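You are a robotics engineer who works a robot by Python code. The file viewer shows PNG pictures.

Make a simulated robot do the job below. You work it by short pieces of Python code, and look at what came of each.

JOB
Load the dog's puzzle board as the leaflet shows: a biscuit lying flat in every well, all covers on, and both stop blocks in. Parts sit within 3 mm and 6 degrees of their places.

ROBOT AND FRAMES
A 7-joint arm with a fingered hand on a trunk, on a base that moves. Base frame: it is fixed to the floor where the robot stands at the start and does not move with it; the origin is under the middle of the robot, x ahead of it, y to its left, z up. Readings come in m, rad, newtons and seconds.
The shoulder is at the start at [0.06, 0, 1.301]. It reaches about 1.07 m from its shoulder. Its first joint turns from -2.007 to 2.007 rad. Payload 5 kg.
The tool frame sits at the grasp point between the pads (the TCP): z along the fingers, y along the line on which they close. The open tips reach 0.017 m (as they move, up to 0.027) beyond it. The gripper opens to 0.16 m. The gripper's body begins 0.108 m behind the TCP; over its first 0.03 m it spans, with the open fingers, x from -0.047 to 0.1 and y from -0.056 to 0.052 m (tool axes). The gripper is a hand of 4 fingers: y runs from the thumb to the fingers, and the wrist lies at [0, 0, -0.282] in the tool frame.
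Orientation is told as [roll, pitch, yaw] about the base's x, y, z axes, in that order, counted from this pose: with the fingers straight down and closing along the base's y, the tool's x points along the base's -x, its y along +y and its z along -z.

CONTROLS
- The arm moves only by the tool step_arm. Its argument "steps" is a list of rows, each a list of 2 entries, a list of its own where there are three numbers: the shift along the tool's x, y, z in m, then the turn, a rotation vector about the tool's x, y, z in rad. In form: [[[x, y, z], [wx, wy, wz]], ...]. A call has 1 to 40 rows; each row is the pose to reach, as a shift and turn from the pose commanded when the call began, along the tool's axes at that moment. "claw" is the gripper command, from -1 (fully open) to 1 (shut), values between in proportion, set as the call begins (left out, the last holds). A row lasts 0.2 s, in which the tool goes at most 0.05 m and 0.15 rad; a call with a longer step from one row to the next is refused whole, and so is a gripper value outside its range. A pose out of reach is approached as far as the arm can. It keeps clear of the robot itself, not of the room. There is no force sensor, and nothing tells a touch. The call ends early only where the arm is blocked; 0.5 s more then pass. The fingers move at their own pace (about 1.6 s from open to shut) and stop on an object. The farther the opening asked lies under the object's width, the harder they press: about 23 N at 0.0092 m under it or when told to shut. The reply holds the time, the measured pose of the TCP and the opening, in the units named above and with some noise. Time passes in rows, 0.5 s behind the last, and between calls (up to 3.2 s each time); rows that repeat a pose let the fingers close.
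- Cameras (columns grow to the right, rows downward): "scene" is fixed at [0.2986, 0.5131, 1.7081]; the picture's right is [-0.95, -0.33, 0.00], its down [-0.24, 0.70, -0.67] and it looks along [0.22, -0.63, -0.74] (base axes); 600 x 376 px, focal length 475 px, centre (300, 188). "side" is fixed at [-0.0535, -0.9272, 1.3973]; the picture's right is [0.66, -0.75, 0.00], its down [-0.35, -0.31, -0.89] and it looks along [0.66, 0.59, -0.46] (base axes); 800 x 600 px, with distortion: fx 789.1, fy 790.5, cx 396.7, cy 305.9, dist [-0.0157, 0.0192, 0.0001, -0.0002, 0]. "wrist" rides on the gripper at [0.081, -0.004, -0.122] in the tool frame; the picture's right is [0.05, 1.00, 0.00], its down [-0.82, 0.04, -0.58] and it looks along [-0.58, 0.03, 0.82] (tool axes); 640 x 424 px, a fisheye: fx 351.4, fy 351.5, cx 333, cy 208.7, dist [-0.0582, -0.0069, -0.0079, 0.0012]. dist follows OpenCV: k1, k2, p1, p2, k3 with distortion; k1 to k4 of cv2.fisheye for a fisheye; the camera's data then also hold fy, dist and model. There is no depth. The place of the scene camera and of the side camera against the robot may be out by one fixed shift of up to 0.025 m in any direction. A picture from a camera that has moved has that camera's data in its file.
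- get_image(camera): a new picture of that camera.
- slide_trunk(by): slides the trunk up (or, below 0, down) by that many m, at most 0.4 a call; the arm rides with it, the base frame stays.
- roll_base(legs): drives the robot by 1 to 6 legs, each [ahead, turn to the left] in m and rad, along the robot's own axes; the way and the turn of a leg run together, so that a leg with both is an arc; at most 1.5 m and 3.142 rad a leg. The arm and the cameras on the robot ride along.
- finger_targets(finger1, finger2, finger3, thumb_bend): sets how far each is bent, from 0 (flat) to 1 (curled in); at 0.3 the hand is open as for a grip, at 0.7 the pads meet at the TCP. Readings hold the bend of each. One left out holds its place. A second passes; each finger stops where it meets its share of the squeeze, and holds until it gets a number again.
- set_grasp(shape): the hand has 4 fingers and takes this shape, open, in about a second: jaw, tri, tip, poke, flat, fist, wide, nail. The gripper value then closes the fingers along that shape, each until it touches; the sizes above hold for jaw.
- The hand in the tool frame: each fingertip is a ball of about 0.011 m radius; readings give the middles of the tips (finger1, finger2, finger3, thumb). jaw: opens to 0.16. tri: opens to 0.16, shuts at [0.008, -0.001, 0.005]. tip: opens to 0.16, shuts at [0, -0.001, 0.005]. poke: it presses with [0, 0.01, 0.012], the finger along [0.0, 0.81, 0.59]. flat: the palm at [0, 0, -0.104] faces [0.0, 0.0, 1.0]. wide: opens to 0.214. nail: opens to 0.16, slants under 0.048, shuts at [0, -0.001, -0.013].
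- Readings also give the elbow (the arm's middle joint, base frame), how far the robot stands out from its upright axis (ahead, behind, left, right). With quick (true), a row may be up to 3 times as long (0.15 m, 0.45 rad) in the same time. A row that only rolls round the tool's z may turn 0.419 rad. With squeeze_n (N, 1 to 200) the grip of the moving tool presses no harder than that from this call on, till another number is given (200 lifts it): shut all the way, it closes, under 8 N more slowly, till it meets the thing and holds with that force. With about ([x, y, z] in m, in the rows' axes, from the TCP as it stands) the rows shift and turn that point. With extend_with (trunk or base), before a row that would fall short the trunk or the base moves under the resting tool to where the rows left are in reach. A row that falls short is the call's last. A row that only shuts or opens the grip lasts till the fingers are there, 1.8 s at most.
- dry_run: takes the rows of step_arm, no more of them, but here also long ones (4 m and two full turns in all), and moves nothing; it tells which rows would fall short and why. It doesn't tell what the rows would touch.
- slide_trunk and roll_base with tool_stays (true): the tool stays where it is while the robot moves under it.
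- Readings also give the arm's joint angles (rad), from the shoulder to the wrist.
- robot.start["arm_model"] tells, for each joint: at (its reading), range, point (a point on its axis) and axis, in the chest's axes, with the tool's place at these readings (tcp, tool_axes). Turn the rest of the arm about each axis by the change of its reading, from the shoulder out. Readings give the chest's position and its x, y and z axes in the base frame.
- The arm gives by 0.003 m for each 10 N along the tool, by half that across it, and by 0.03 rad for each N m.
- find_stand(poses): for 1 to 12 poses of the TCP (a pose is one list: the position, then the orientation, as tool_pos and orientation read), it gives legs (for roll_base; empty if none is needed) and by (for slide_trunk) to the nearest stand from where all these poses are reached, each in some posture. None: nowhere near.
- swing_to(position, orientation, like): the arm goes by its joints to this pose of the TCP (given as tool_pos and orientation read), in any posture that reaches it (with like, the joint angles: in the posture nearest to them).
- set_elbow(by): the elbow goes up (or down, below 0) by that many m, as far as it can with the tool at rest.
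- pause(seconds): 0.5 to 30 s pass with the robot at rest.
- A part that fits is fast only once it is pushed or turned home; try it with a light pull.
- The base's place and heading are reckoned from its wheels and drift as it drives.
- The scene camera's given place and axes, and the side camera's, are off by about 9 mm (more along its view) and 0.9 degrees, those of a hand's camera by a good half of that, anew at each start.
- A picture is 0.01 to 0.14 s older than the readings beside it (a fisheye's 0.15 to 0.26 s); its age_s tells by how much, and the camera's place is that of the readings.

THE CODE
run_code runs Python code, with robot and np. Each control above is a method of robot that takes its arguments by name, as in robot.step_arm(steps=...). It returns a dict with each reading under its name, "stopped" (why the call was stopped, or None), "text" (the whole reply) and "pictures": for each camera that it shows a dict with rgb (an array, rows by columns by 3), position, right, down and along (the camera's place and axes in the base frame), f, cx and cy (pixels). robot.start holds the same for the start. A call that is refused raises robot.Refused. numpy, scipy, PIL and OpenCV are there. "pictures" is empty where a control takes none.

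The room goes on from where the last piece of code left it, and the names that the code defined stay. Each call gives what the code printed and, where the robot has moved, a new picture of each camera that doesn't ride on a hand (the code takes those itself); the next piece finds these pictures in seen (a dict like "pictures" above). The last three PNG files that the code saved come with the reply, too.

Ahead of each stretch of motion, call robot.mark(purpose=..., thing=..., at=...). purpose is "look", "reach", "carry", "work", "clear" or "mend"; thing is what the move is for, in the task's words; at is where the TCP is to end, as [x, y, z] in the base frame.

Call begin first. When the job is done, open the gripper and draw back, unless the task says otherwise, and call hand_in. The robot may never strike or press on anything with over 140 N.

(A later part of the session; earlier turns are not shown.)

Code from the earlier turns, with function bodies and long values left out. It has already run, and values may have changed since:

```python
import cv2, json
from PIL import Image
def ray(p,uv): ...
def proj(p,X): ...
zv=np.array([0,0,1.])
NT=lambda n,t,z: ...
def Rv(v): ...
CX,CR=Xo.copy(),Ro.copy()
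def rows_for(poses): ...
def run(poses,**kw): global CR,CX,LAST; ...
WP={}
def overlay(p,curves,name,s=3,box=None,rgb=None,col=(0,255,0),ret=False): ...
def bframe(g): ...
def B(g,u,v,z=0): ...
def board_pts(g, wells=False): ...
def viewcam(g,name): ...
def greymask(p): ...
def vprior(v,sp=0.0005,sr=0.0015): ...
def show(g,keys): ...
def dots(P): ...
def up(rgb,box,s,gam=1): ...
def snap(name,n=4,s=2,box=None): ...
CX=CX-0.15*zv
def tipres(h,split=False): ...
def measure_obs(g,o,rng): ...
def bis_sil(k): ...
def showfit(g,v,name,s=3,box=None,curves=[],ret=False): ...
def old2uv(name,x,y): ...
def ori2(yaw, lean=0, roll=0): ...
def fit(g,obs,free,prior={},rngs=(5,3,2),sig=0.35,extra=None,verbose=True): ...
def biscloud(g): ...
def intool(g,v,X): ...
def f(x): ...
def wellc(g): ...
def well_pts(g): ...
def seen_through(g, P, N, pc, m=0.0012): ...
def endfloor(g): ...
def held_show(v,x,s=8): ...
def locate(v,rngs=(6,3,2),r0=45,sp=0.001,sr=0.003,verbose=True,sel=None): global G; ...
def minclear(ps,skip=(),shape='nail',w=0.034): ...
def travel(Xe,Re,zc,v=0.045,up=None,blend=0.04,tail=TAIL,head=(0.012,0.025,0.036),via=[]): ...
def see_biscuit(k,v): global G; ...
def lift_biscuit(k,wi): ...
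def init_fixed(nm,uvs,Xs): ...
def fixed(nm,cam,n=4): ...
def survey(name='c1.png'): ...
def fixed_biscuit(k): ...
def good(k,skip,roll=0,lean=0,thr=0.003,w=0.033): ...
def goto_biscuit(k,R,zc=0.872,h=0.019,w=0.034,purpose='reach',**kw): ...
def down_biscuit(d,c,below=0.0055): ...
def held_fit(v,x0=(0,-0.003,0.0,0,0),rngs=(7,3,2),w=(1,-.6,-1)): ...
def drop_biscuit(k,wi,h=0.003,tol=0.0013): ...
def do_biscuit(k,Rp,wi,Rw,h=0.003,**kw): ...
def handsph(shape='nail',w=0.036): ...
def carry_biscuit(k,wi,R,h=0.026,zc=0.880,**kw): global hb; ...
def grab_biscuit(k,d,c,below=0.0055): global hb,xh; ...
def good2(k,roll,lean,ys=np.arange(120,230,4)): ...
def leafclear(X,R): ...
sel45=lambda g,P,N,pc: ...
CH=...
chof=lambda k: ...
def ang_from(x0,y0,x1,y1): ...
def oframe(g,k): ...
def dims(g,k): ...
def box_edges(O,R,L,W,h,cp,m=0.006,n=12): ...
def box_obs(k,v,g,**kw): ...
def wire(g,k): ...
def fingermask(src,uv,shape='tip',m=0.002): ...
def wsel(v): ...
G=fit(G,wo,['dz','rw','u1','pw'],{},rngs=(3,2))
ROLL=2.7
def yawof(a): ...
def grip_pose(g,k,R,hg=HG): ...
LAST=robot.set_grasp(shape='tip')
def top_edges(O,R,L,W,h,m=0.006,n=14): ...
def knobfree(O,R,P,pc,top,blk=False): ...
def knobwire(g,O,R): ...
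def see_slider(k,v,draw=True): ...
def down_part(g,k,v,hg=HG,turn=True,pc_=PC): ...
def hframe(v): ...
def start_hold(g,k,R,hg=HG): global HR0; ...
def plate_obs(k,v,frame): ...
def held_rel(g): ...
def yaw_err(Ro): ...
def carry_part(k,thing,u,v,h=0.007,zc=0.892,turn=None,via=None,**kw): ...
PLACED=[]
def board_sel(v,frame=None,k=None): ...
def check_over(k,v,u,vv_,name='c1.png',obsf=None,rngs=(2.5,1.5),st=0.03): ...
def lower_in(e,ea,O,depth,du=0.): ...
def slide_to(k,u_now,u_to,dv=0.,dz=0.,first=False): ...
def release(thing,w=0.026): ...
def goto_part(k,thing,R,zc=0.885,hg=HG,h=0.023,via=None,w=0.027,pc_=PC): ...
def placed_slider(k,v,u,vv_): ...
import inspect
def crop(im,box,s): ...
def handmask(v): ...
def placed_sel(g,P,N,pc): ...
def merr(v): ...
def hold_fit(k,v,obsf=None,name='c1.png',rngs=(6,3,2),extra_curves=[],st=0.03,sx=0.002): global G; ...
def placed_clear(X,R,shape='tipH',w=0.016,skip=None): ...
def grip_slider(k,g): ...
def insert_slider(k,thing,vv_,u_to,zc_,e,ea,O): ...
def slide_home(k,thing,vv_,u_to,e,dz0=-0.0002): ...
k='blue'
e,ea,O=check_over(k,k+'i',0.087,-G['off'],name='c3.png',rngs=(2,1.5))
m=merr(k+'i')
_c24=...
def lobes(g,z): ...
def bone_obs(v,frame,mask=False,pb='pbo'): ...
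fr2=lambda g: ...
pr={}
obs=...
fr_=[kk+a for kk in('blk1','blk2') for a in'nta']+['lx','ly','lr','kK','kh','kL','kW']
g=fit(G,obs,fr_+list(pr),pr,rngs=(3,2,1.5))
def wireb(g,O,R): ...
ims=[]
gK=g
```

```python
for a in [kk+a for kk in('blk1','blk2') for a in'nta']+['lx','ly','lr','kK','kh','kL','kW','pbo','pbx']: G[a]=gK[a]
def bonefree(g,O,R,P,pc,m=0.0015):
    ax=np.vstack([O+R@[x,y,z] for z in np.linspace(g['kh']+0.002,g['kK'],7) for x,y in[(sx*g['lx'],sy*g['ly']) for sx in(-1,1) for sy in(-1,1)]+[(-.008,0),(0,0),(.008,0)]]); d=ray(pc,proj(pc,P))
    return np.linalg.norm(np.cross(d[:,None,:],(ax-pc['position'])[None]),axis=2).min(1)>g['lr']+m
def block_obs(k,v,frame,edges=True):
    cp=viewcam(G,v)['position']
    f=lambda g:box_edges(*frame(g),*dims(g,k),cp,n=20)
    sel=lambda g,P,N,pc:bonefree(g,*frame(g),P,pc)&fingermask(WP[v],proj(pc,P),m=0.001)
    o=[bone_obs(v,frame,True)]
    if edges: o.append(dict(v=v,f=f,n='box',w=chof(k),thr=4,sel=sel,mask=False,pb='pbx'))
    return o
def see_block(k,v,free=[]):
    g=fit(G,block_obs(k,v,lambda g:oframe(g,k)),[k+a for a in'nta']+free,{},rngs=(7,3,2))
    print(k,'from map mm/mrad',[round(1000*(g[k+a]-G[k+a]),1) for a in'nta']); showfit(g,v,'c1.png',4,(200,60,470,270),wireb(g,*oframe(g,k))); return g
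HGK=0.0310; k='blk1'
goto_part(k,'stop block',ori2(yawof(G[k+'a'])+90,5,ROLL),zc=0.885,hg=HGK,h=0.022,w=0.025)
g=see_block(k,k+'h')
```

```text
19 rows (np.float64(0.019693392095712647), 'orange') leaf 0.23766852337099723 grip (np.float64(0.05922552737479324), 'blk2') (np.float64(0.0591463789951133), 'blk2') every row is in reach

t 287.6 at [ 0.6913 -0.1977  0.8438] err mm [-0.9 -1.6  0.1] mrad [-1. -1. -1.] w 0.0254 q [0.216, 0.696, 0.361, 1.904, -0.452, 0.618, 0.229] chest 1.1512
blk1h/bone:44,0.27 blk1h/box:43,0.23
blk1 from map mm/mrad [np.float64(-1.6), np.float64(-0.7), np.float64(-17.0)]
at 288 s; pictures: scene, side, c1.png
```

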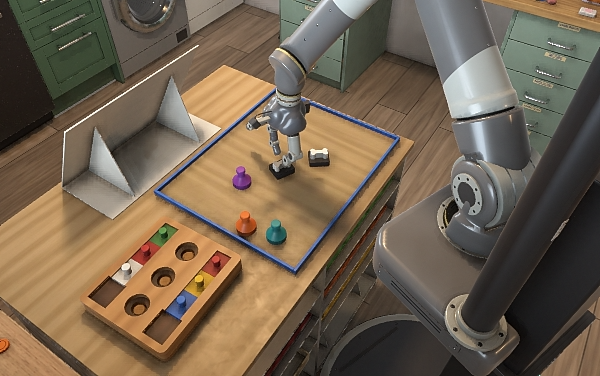

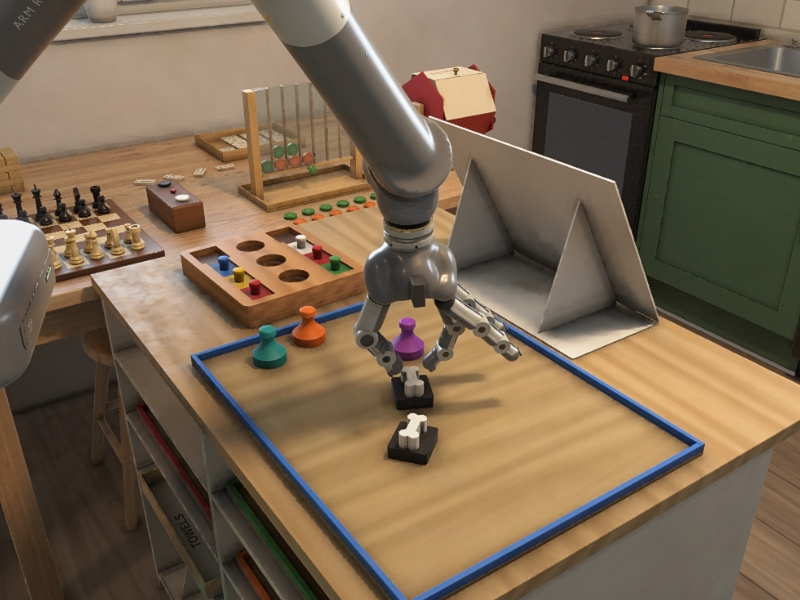

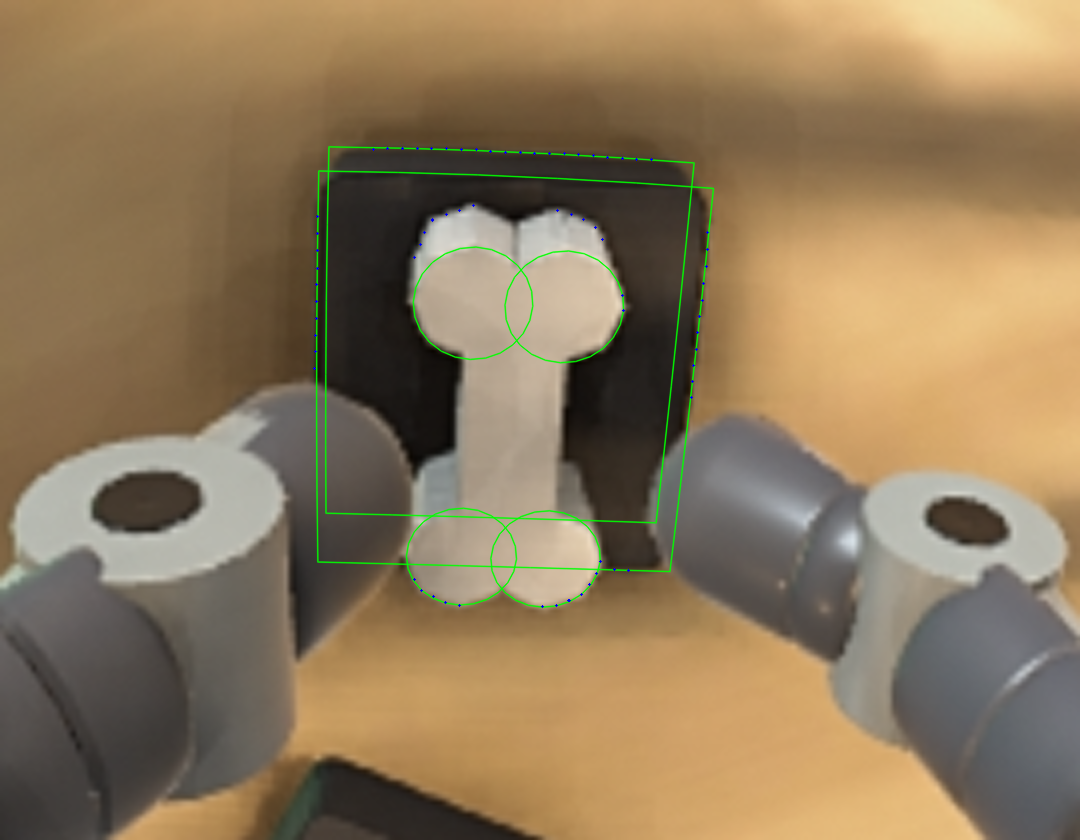

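```python
def drawk(v,name='c1.png',board=False):
    O,R=hframe(v)(G); showfit(G,v,name,5,(200,75,460,275),wireb(G,O,R)+(dots(board_pts(G)[0]) if board else []))
down_part(g,k,k+'h',hg=HGK); start_hold(g,k,CR,hg=HGK-0.001); print('expect',[round(G[a]*1000,1) for a in('hx','hy','hz')])
run([(CX,CR)],claw=1,squeeze_n=10); print(LAST['fingertips'],CX[2]); snap(k+'g',3,0); print(merr(k+'g'))
O,R=hold_fit(k,k+'g',block_obs,name=None,rngs=(5,2.5,1.5)); drawk(k+'g')
```

```text
t 288.6 at [ 0.6907 -0.1974  0.821 ] err mm [-0.5 -1.2 -0.4] mrad [-2.  0.  2.] w 0.0254 q [0.195, 0.737, 0.335, 1.902, -0.45, 0.569, 0.265] chest 1.1512
expect [np.float64(-2.6), np.float64(-2.4), np.float64(34.9)]
t 289.9 at [ 0.6909 -0.1974  0.8212] err mm [-0.3 -1.2 -0.2] mrad [-2.  0.  2.] w 0.0089 q [0.195, 0.737, 0.335, 1.902, -0.452, 0.569, 0.265] chest 1.1512
[[0.0294, 0.1166, -0.0072], [0.0005, 0.0128, 0.0059], [-0.0301, 0.121, -0.0112], [0.0003, -0.018, 0.0038]] 0.8214359705945727
[-0.3 -0.7  0.1]
blk1g/bone:48,0.22 blk1g/box:35,0.26
hx=-2.7(0.1) hy=-1.3(0.2) hz=35.1(0.2) hr=-8.7(8.5) hp=-10.5(7.8) ha=4.1(5.4)
 tilt deg [-0.6 -0.5] bottom over tray 0.6 angle 64.0
at 290 s; pictures: scene, side, c1.png
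```

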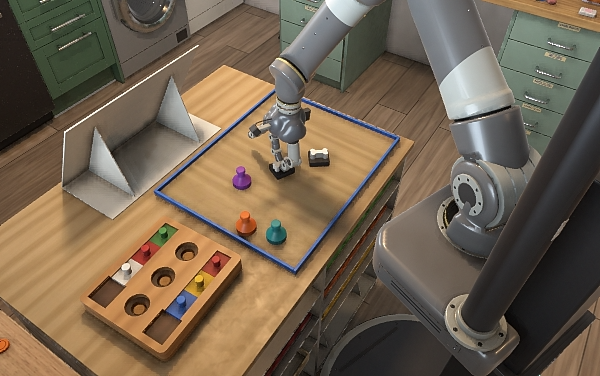

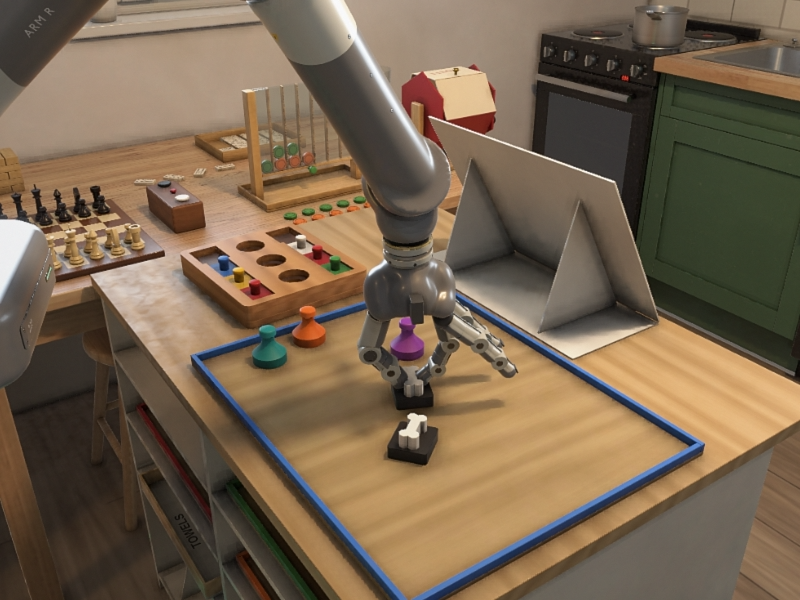

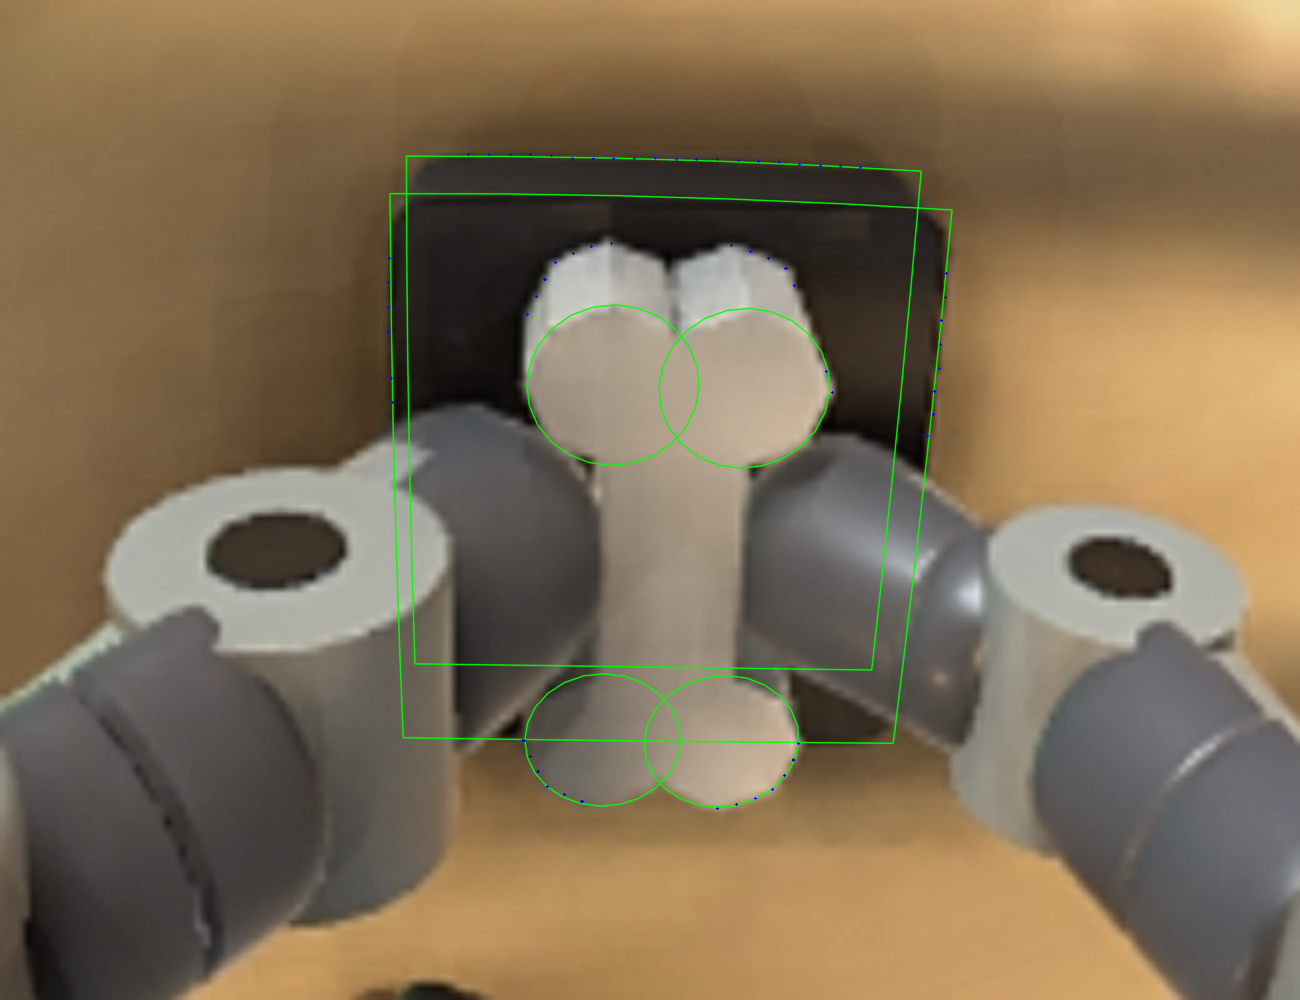

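```python
def check_block(k,v,vv_,name='c1.png',edges=True,rngs=(2.5,1.5)):
    snap(v,4,0); fr=hframe(v); s0=board_sel(v,fr,k)
    locate(v,r0=0,sel=lambda g,P,N,pc:s0(g,P,N,pc)&bonefree(g,*fr(g),P,pc,m=0.003))
    O,R=hold_fit(k,v,lambda k,v,f:block_obs(k,v,f,edges),None,rngs); Ob,U,V=bframe(G)
    if name: drawk(v,name,True)
    e=np.array([(O-Ob)@U-0.087,(O-Ob)@V-vv_,O[2]-G['zb']]); ea=yaw_err(R); print(' off place u,v,z mm',(e*1000).round(2),'turn needed deg',round(np.degrees(ea),2),merr(v)); return e,ea,O
carry_part(k,'stop block',0.087,-G['off'],h=0.005,zc=0.899,turn=28)
e,ea,O=check_block(k,k+'w',-G['off'])
```

```text
22 rows, turn 28.2 (np.float64(0.021973284174372266), 'box4') leaf 0.23908391630461404 every row is in reach

t 294.5 at [0.6232 0.3236 0.8599] err mm [ 1.3 -0.8 -1.3] mrad [-0. -4. -1.] w 0.0083 q [-0.723, 0.773, 0.454, 1.723, -0.653, 0.756, 0.81] chest 1.1514
[[0.03, 0.1052, 0.0], [0.0005, 0.0128, 0.0059], [-0.0306, 0.0947, 0.0041], [-0.0001, -0.0164, 0.0026]]
blk1w/board:81,0.18
blk1w_0=0.0(0.3) blk1w_1=0.5(0.1) blk1w_2=1.4(0.4) blk1w_3=0.3(1.9) blk1w_4=-1.7(2.5) blk1w_5=-1.2(1.4)
blk1w/bone:44,0.16 blk1w/box:15,0.25
hx=-2.2(0.4) hy=-2.1(0.2) hz=34.3(0.2) hr=-3.0(9.0) hp=0.4(17.9) ha=4.5(6.3)
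 tilt deg [ 0.1 -0.4] bottom over tray 41.9 angle 92.1
 off place u,v,z mm [ 0.26 -0.2   6.65] turn needed deg 0.02 [ 1.  -1.  -0.7]
at 294 s; pictures: scene, side, c1.png
```

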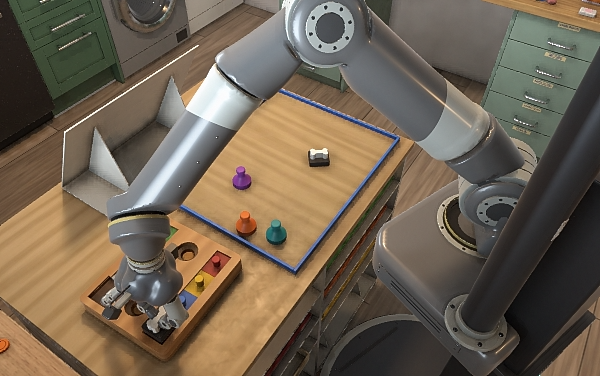

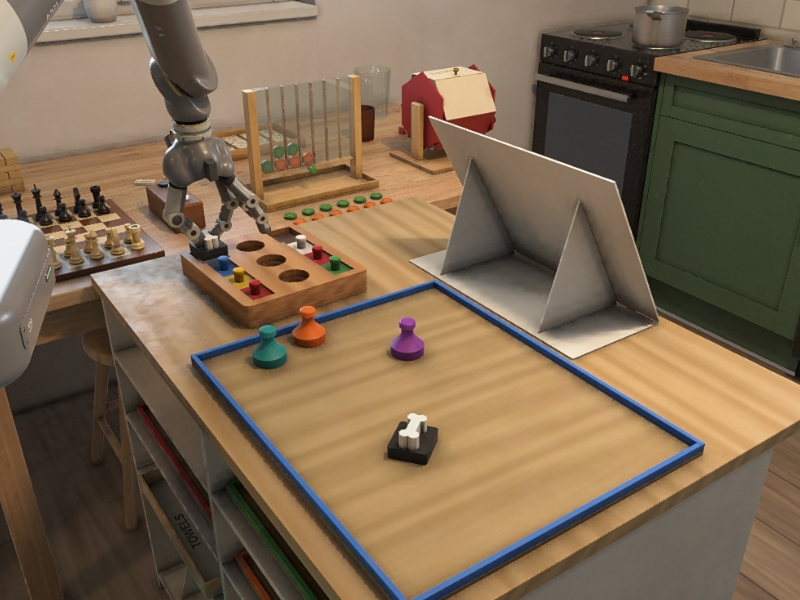

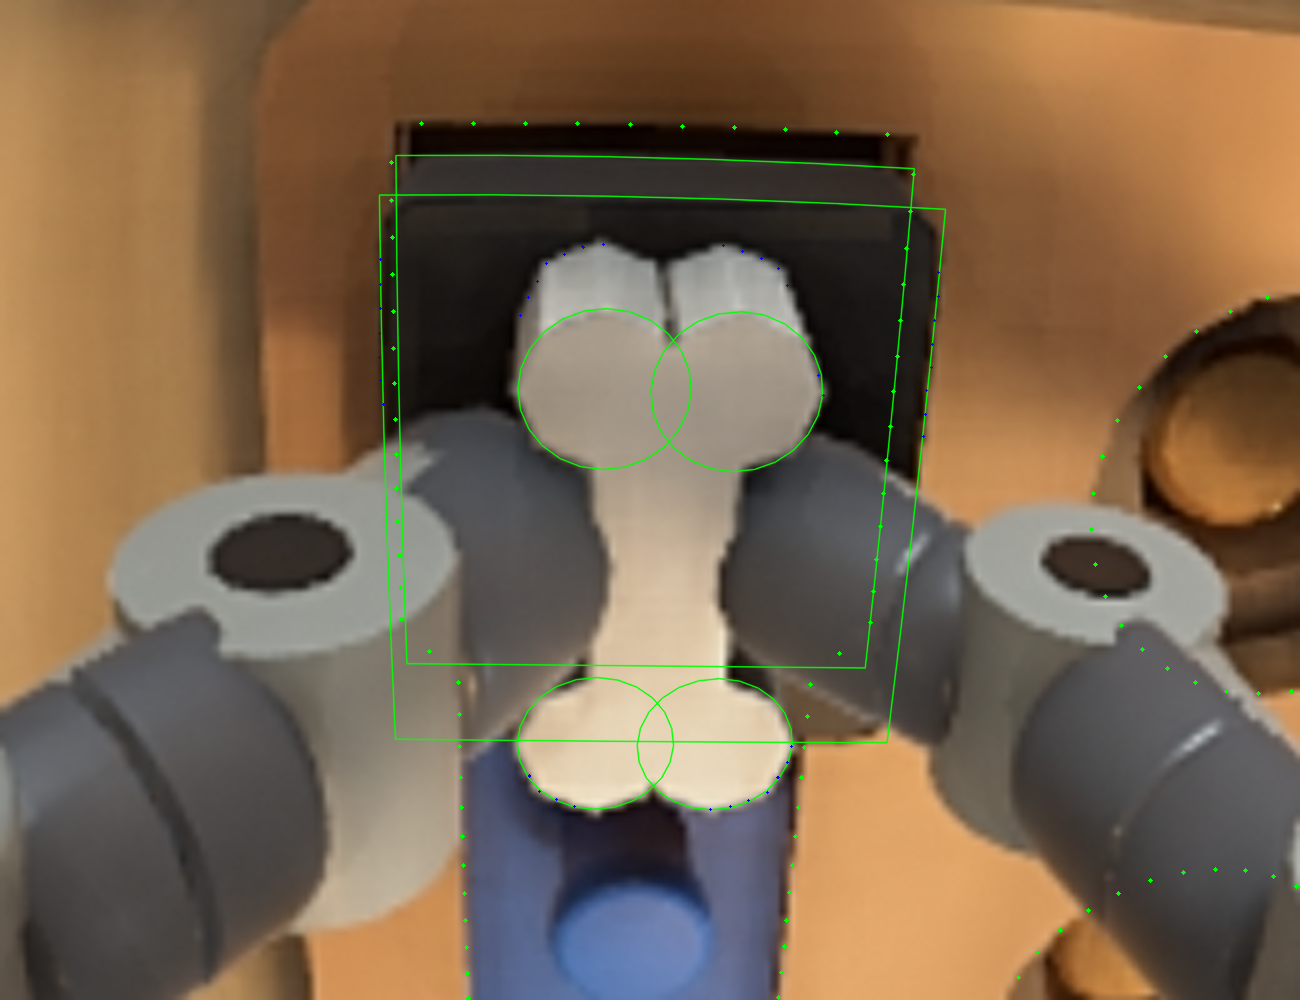

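```python
e2=e.copy(); e2[1]-=0.0003
lower_in(e2,ea,O,CX[2]-0.8422-e[2],du=0.0002)
e,ea,O=check_block(k,k+'i',-G['off'])
```

```text
t 295.9 at [0.624  0.325  0.8444] err mm [1.6 0.7 2.2] mrad [ 2. -5. -3.] w 0.0084 q [-0.737, 0.803, 0.436, 1.721, -0.658, 0.723, 0.831] chest 1.1515
blk1i/board:55,0.23
blk1i_0=0.1(0.3) blk1i_1=0.7(0.2) blk1i_2=0.0(0.5) blk1i_3=0.5(2.1) blk1i_4=-0.3(2.7) blk1i_5=-0.7(1.8)
blk1i/bone:44,0.25 blk1i/box:15,0.26
hx=-1.4(0.4) hy=-2.0(0.2) hz=33.9(0.2) hr=-2.4(7.6) hp=29.1(16.5) ha=1.1(5.5)
 tilt deg [ 1.8 -0.3] bottom over tray 24.1 angle 92.0
 off place u,v,z mm [  2.11  -0.16 -11.13] turn needed deg 0.12 [0.  0.3 2.2]
at 296 s; pictures: scene, side, c1.png
```

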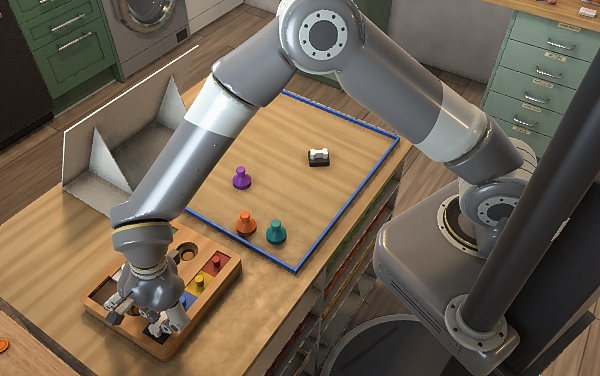

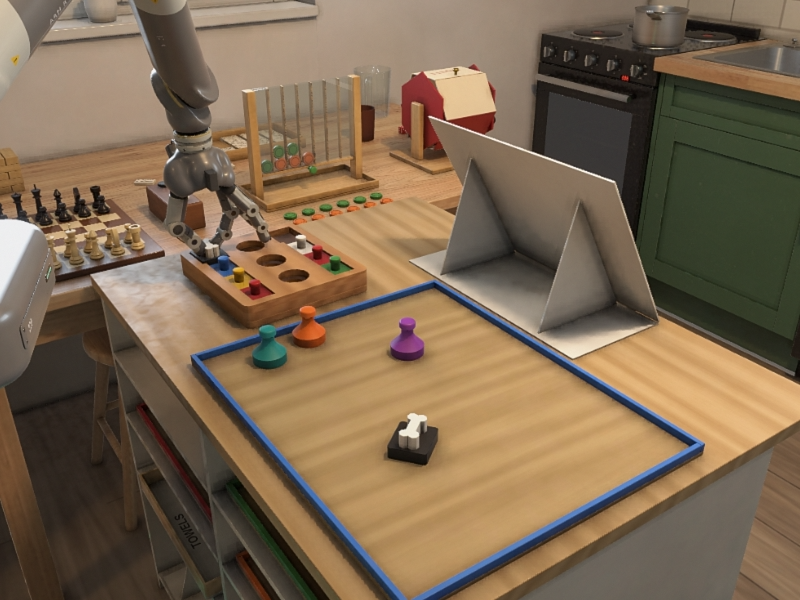

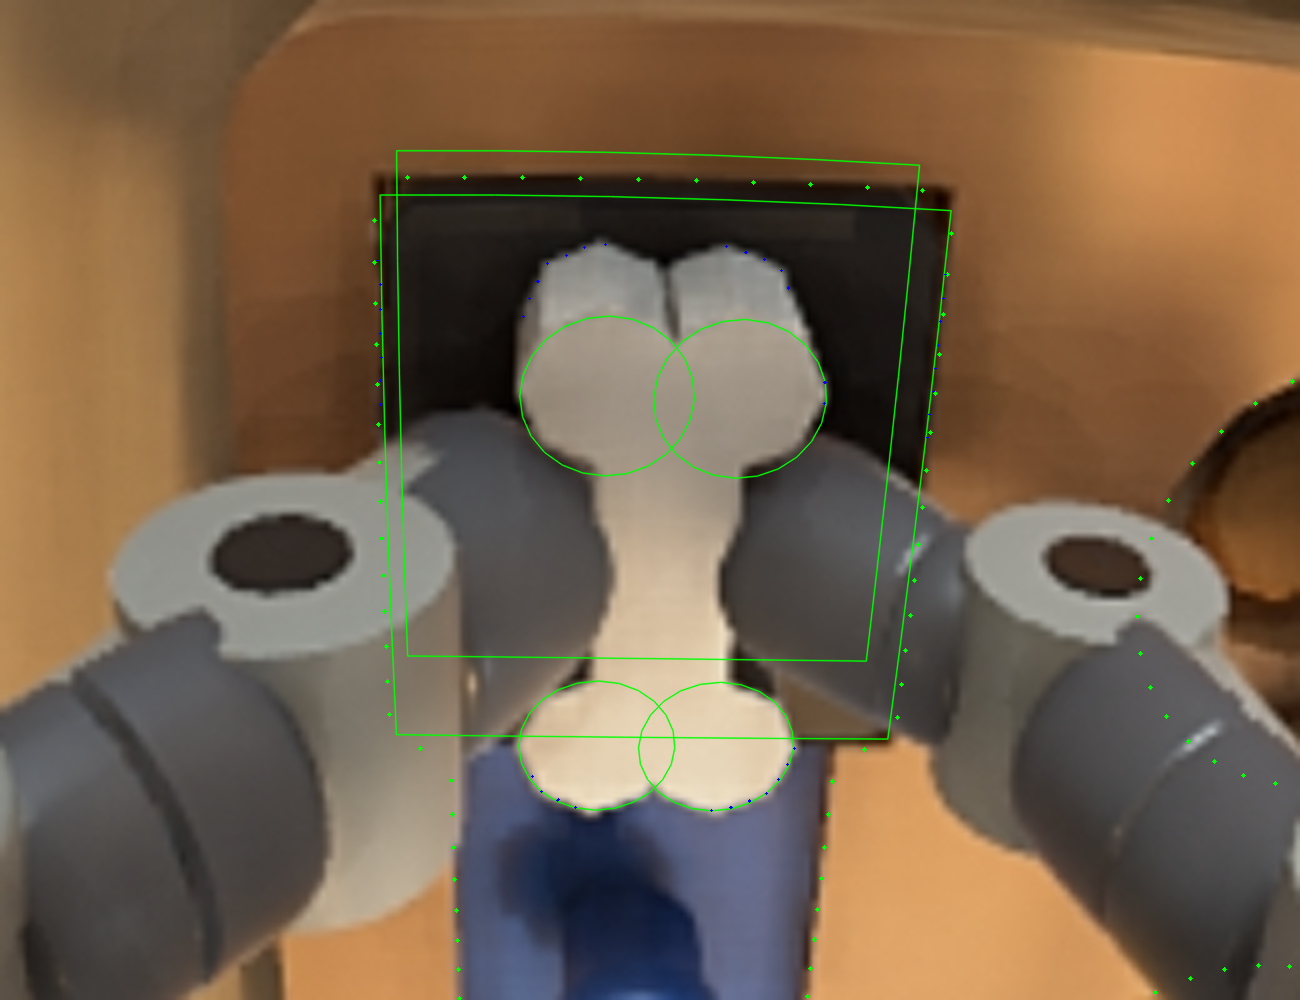

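```python
G.update(hx=-0.0022,hz=0.0345,hp=0.)
e,ea,O=check_block(k,k+'i',-G['off'],edges=False)
Gs=dict(G); O2,R2=hold_fit(k,k+'g',lambda k,v,f:block_obs(k,v,f,False),None,(2.5,1.5)); G=Gs
cd=fixed('Dm','side',6); cs=fixed('Sm','scene',6)
Image.fromarray(np.hstack([crop(WP['Dm']['rgb'],(175,220,255,290),9),crop(WP['Sm']['rgb'],(125,300,195,370),9)])).save('c2.png')
```

```text
blk1i/board:54,0.22
blk1i_0=0.1(0.3) blk1i_1=0.7(0.2) blk1i_2=0.0(0.5) blk1i_3=0.5(2.1) blk1i_4=-0.3(2.7) blk1i_5=-0.6(1.8)
blk1i/bone:44,0.23
hx=-2.2(0.6) hy=-2.1(0.3) hz=34.3(0.3) hr=-0.1(11.6) hp=2.2(24.9) ha=2.8(6.4)
 tilt deg [ 0.3 -0.2] bottom over tray 23.6 angle 92.0
 off place u,v,z mm [  1.33  -0.21 -11.65] turn needed deg 0.08 [0.  0.3 2.2]
blk1g/bone:48,0.22
hx=-2.3(0.6) hy=-1.3(0.3) hz=35.1(0.3) hr=-8.5(11.2) hp=3.2(24.8) ha=4.8(6.1)
 tilt deg [ 0.2 -0.5] bottom over tray 0.6 angle 64.1
at 296 s; pictures: c1.png, c2.png
```

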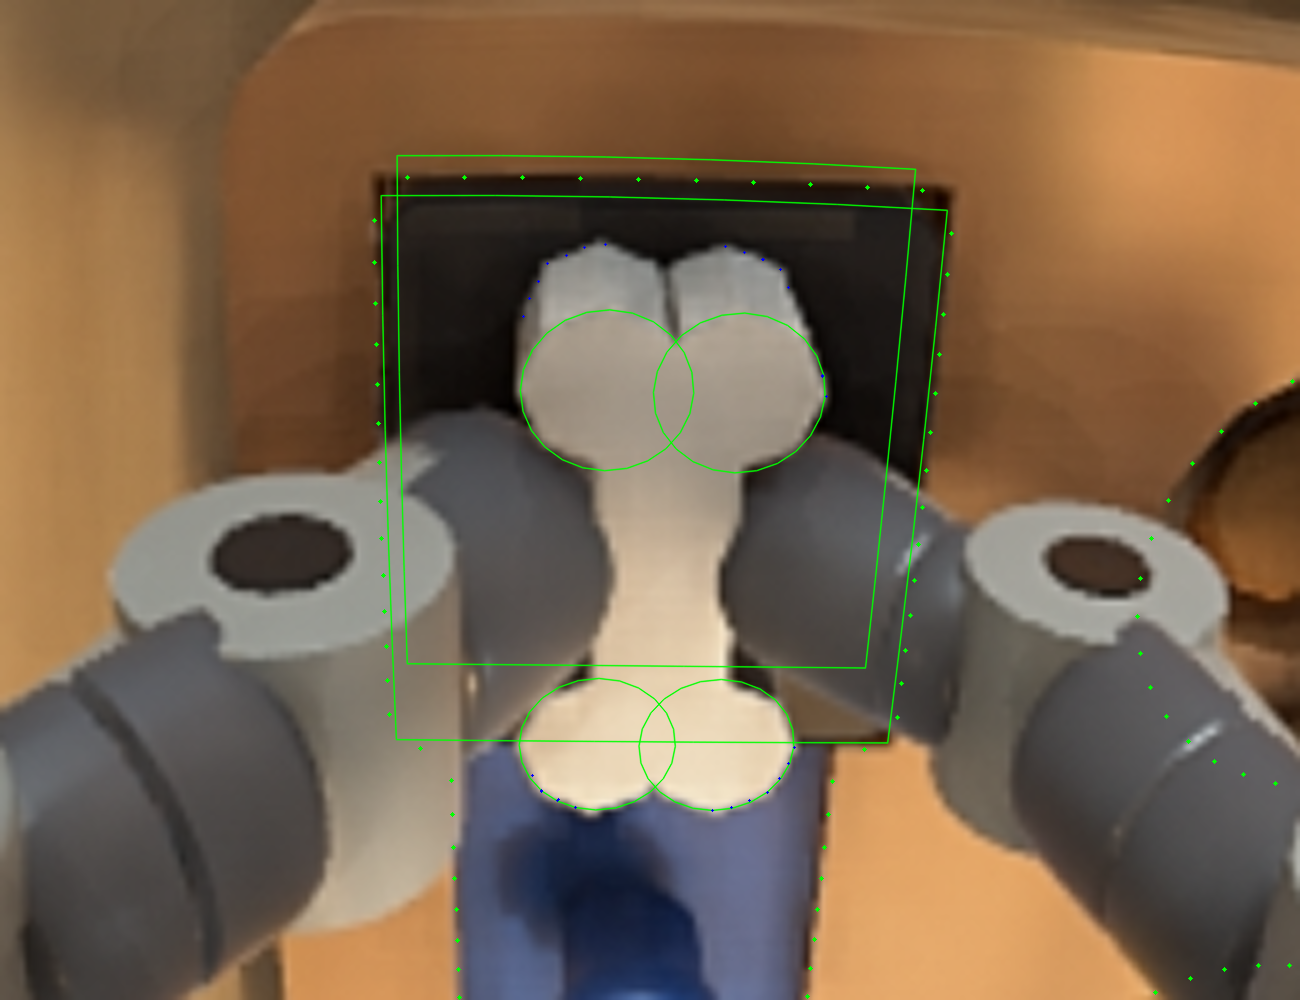

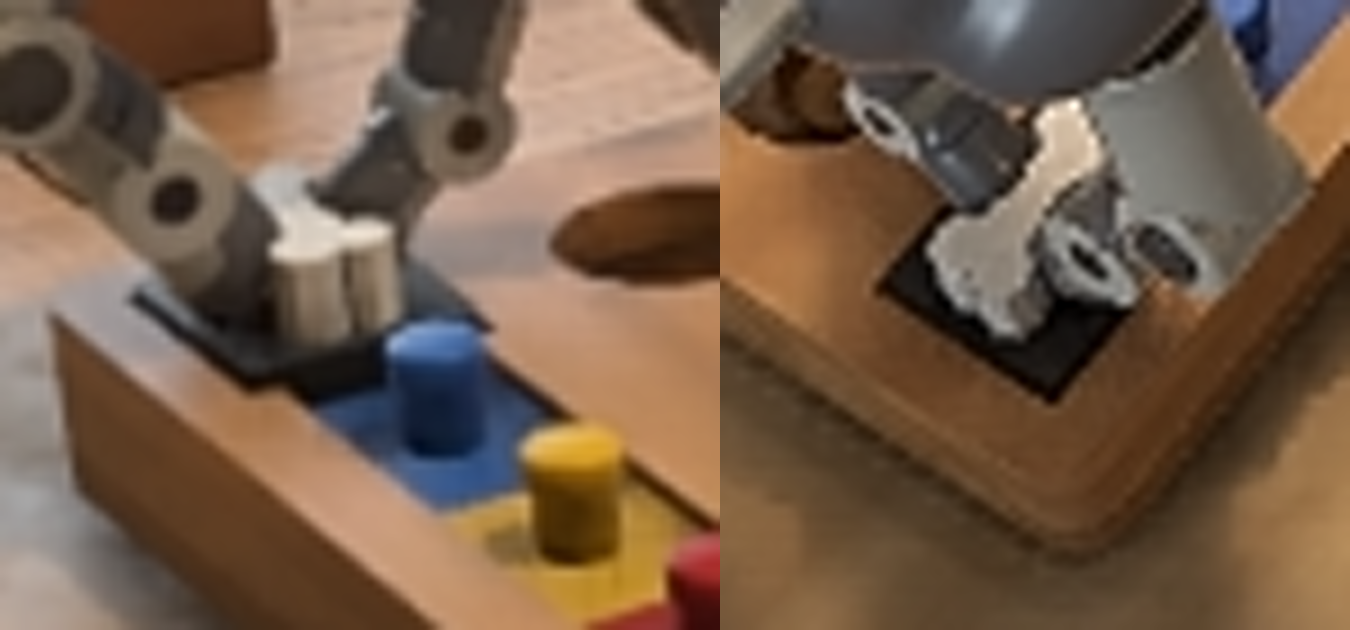

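```python
release('stop block',w=0.025); PLACED.append((0.087,-G['off'],'k')); snap(k+'y',3,0)
def placed_block(k,v,vv_):
    fr0=lambda g:(B(g,g['pu'],g['pv'],g['pz'])[0],Rv([0,0,g['pa']])@np.c_[bframe(g)[1],-bframe(g)[2],zv])
    G.update(pu=0.088,pv=vv_,pz=-G['dz'],pa=0.)
    if not WP[v].get('fixed'): locate(v,r0=0,sel=board_sel(v),verbose=False)
    g=fit(G,[bone_obs(v,fr0,not WP[v].get('fixed'))],['pu','pv','pz','pa'],{},rngs=(4,2,1.5),verbose=False)
    print(k,'rests at u,v,z mm off',round((g['pu']-0.087)*1000,1),round((g['pv']-vv_)*1000,1),round((g['pz']+g['dz'])*1000,1),'turn deg',round(np.degrees(g['pa']),1))
placed_block(k,k+'y',-G['off'])
k='blk2'
goto_part(k,'stop block',ori2(yawof(G[k+'a'])+90,5,ROLL),zc=0.888,hg=HGK,h=0.022,w=0.025)
g=see_block(k,k+'h')
```

```text
t 297.4 at [0.6218 0.3233 0.8413] err mm [-0.7 -1.  -0.9] mrad [-0.  4. -3.] w 0.0255 q [-0.735, 0.808, 0.438, 1.714, -0.656, 0.735, 0.822] chest 1.1514
[[0.0306, 0.1193, -0.011], [0.0007, 0.0176, 0.0038], [-0.03, 0.1204, -0.0109], [-0.0003, -0.0238, 0.0026]]
blk1 rests at u,v,z mm off 1.1 -0.8 1.0 turn deg -0.2
22 rows (np.float64(0.024170316447730326), 'orange') leaf 0.2727962768735559 grip (np.float64(0.07348044673682992), 'box3') (np.float64(0.08471260694724116), 'box3') every row is in reach

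t 302.1 at [ 0.6307 -0.2865  0.8434] err mm [ 1.3 -0.2 -0.3] mrad [-1. -0. -0.] w 0.0263 q [0.332, 0.623, 0.251, 2.016, -0.33, 0.515, 0.466] chest 1.1516
blk2h/bone:48,0.58 blk2h/box:43,0.41
blk2 from map mm/mrad [np.float64(0.4), np.float64(-0.8), np.float64(-0.7)]
at 302 s; pictures: scene, side, c1.png
```

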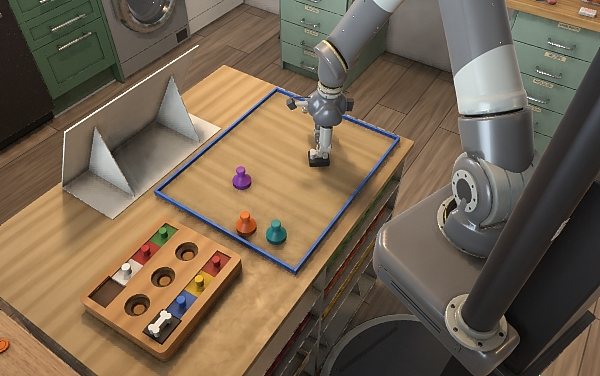

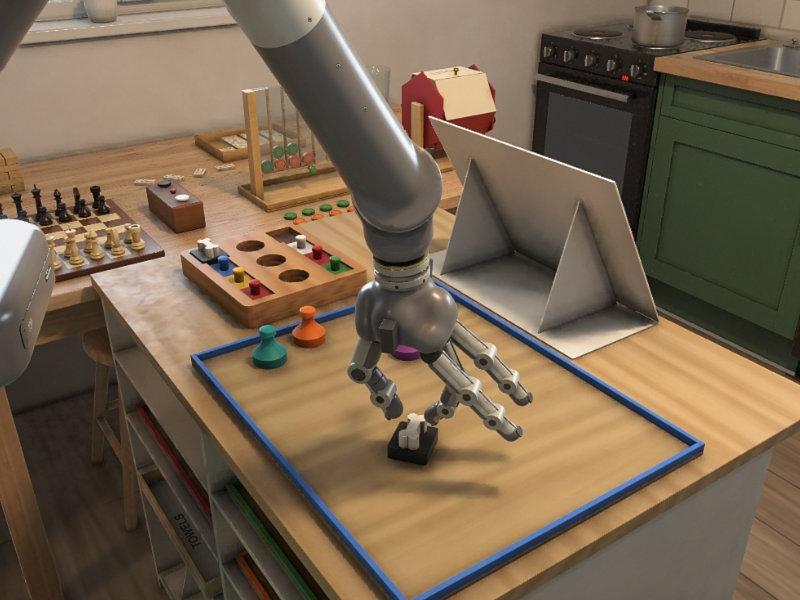

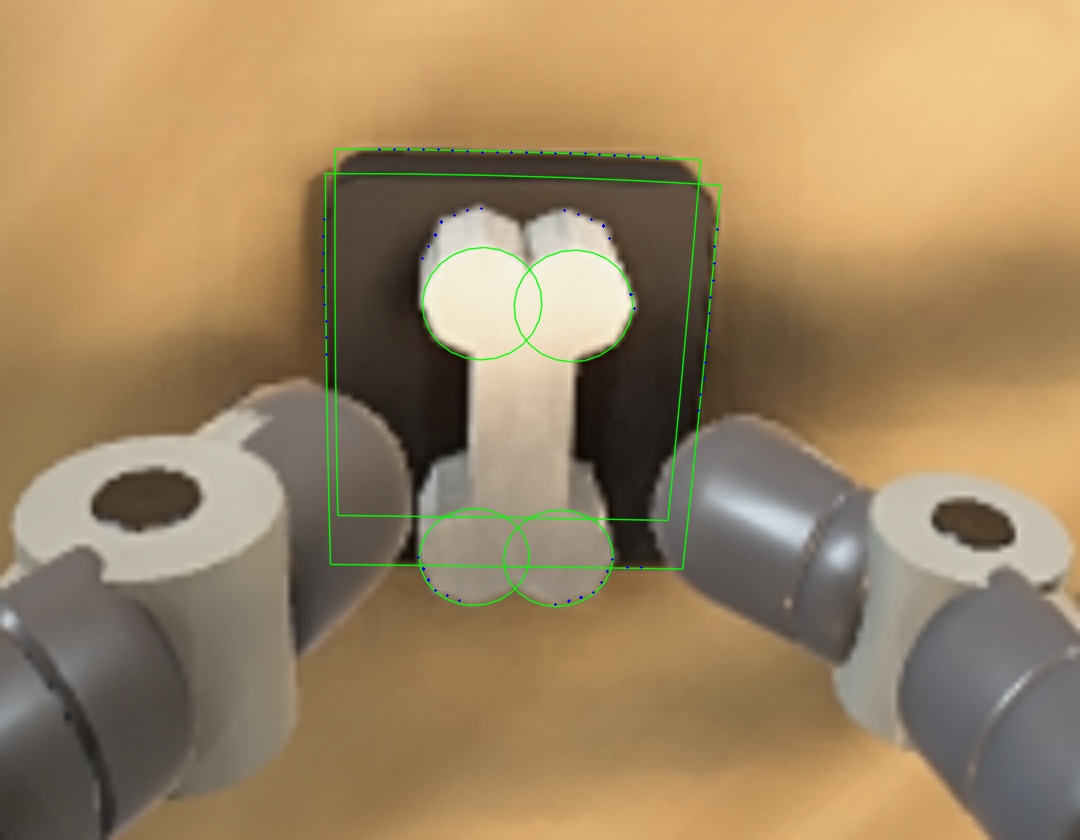

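```python
Rt=ori2(258.1,5,ROLL); txt=robot.dry_run(steps=rows_for([(B(G,0.087,G['off'],0.079)[0],Rt),(B(G,0.087,G['off'],0.022)[0],Rt)]))['text']; print(txt[:60])
if txt.startswith('every row'):
    down_part(g,k,k+'h',hg=HGK); start_hold(g,k,CR,hg=HGK-0.001)
    run([(CX,CR)],claw=1,squeeze_n=10); print(LAST['fingertips'],CX[2]); snap(k+'g',3,0); print(merr(k+'g'))
    O,R=hold_fit(k,k+'g',block_obs,name=None,rngs=(5,2.5,1.5)); drawk(k+'g','c2.png')
    if 0.006<LAST['gripper_width']<0.013 and abs(G['hx']+0.0026)<0.002:
        carry_part(k,'stop block',0.087,G['off'],h=0.005,zc=0.899,turn=54)
        e,ea,O=check_block(k,k+'w',G['off'])
```

```text
every row is in reach
fingertips at the last pose, as now be
t 303.2 at [ 0.6291 -0.2881  0.8211] err mm [-0.3 -1.1 -0.4] mrad [-1. -1.  0.] w 0.0263 q [0.319, 0.672, 0.232, 2.009, -0.328, 0.466, 0.483] chest 1.1513
t 304.7 at [ 0.6289 -0.2879  0.8212] err mm [-0.4 -1.  -0.3] mrad [-1. -0.  0.] w 0.0067 q [0.318, 0.672, 0.232, 2.009, -0.328, 0.466, 0.483] chest 1.1512
[[0.0297, 0.1137, -0.0065], [0.0, 0.0139, 0.0062], [-0.0308, 0.1121, -0.0031], [0.0004, -0.0161, 0.0045]] 0.821477209690544
[-0.7 -1.2  0.1]
blk2g/bone:42,0.33 blk2g/box:35,0.43
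hx=-2.5(0.1) hy=-1.1(0.2) hz=35.6(0.3) hr=-22.1(9.3) hp=-5.0(8.2) ha=-10.1(5.9)
 tilt deg [-0.3 -1.3] bottom over tray 0.2 angle 36.8
24 rows, turn 55.2 (np.float64(0.02241219204965249), 'box4') leaf 0.18271511059930018 every row is in reach

t 309.7 at [0.7747 0.3281 0.8621] err mm [ 1.5 -1.7  0.5] mrad [ 1. -5.  2.] w 0.0068 q [-0.684, 1.04, 0.45, 1.173, -0.71, 1.084, 0.445] chest 1.1506
[[0.0299, 0.0984, 0.0026], [0.0, 0.0139, 0.0062], [-0.0301, 0.0985, 0.0029], [0.0004, -0.0161, 0.0045]]
blk2w/board:52,0.35
blk2w_0=-0.2(0.2) blk2w_1=0.1(0.2) blk2w_2=0.1(0.5) blk2w_3=0.4(2.3) blk2w_4=-0.7(2.8) blk2w_5=-1.7(1.5)
blk2w/bone:44,0.31 blk2w/box:15,0.23
hx=-2.1(0.4) hy=-1.2(0.2) hz=35.2(0.2) hr=-3.5(8.2) hp=2.3(18.6) ha=-4.9(6.0)
 tilt deg [ 0.2 -0.4] bottom over tray 40.9 angle 92.5
 off place u,v,z mm [-0.47  0.78  5.67] turn needed deg -0.4 [ 1.5 -1.4  0.4]
at 310 s; pictures: scene, side, c2.png, c1.png
```

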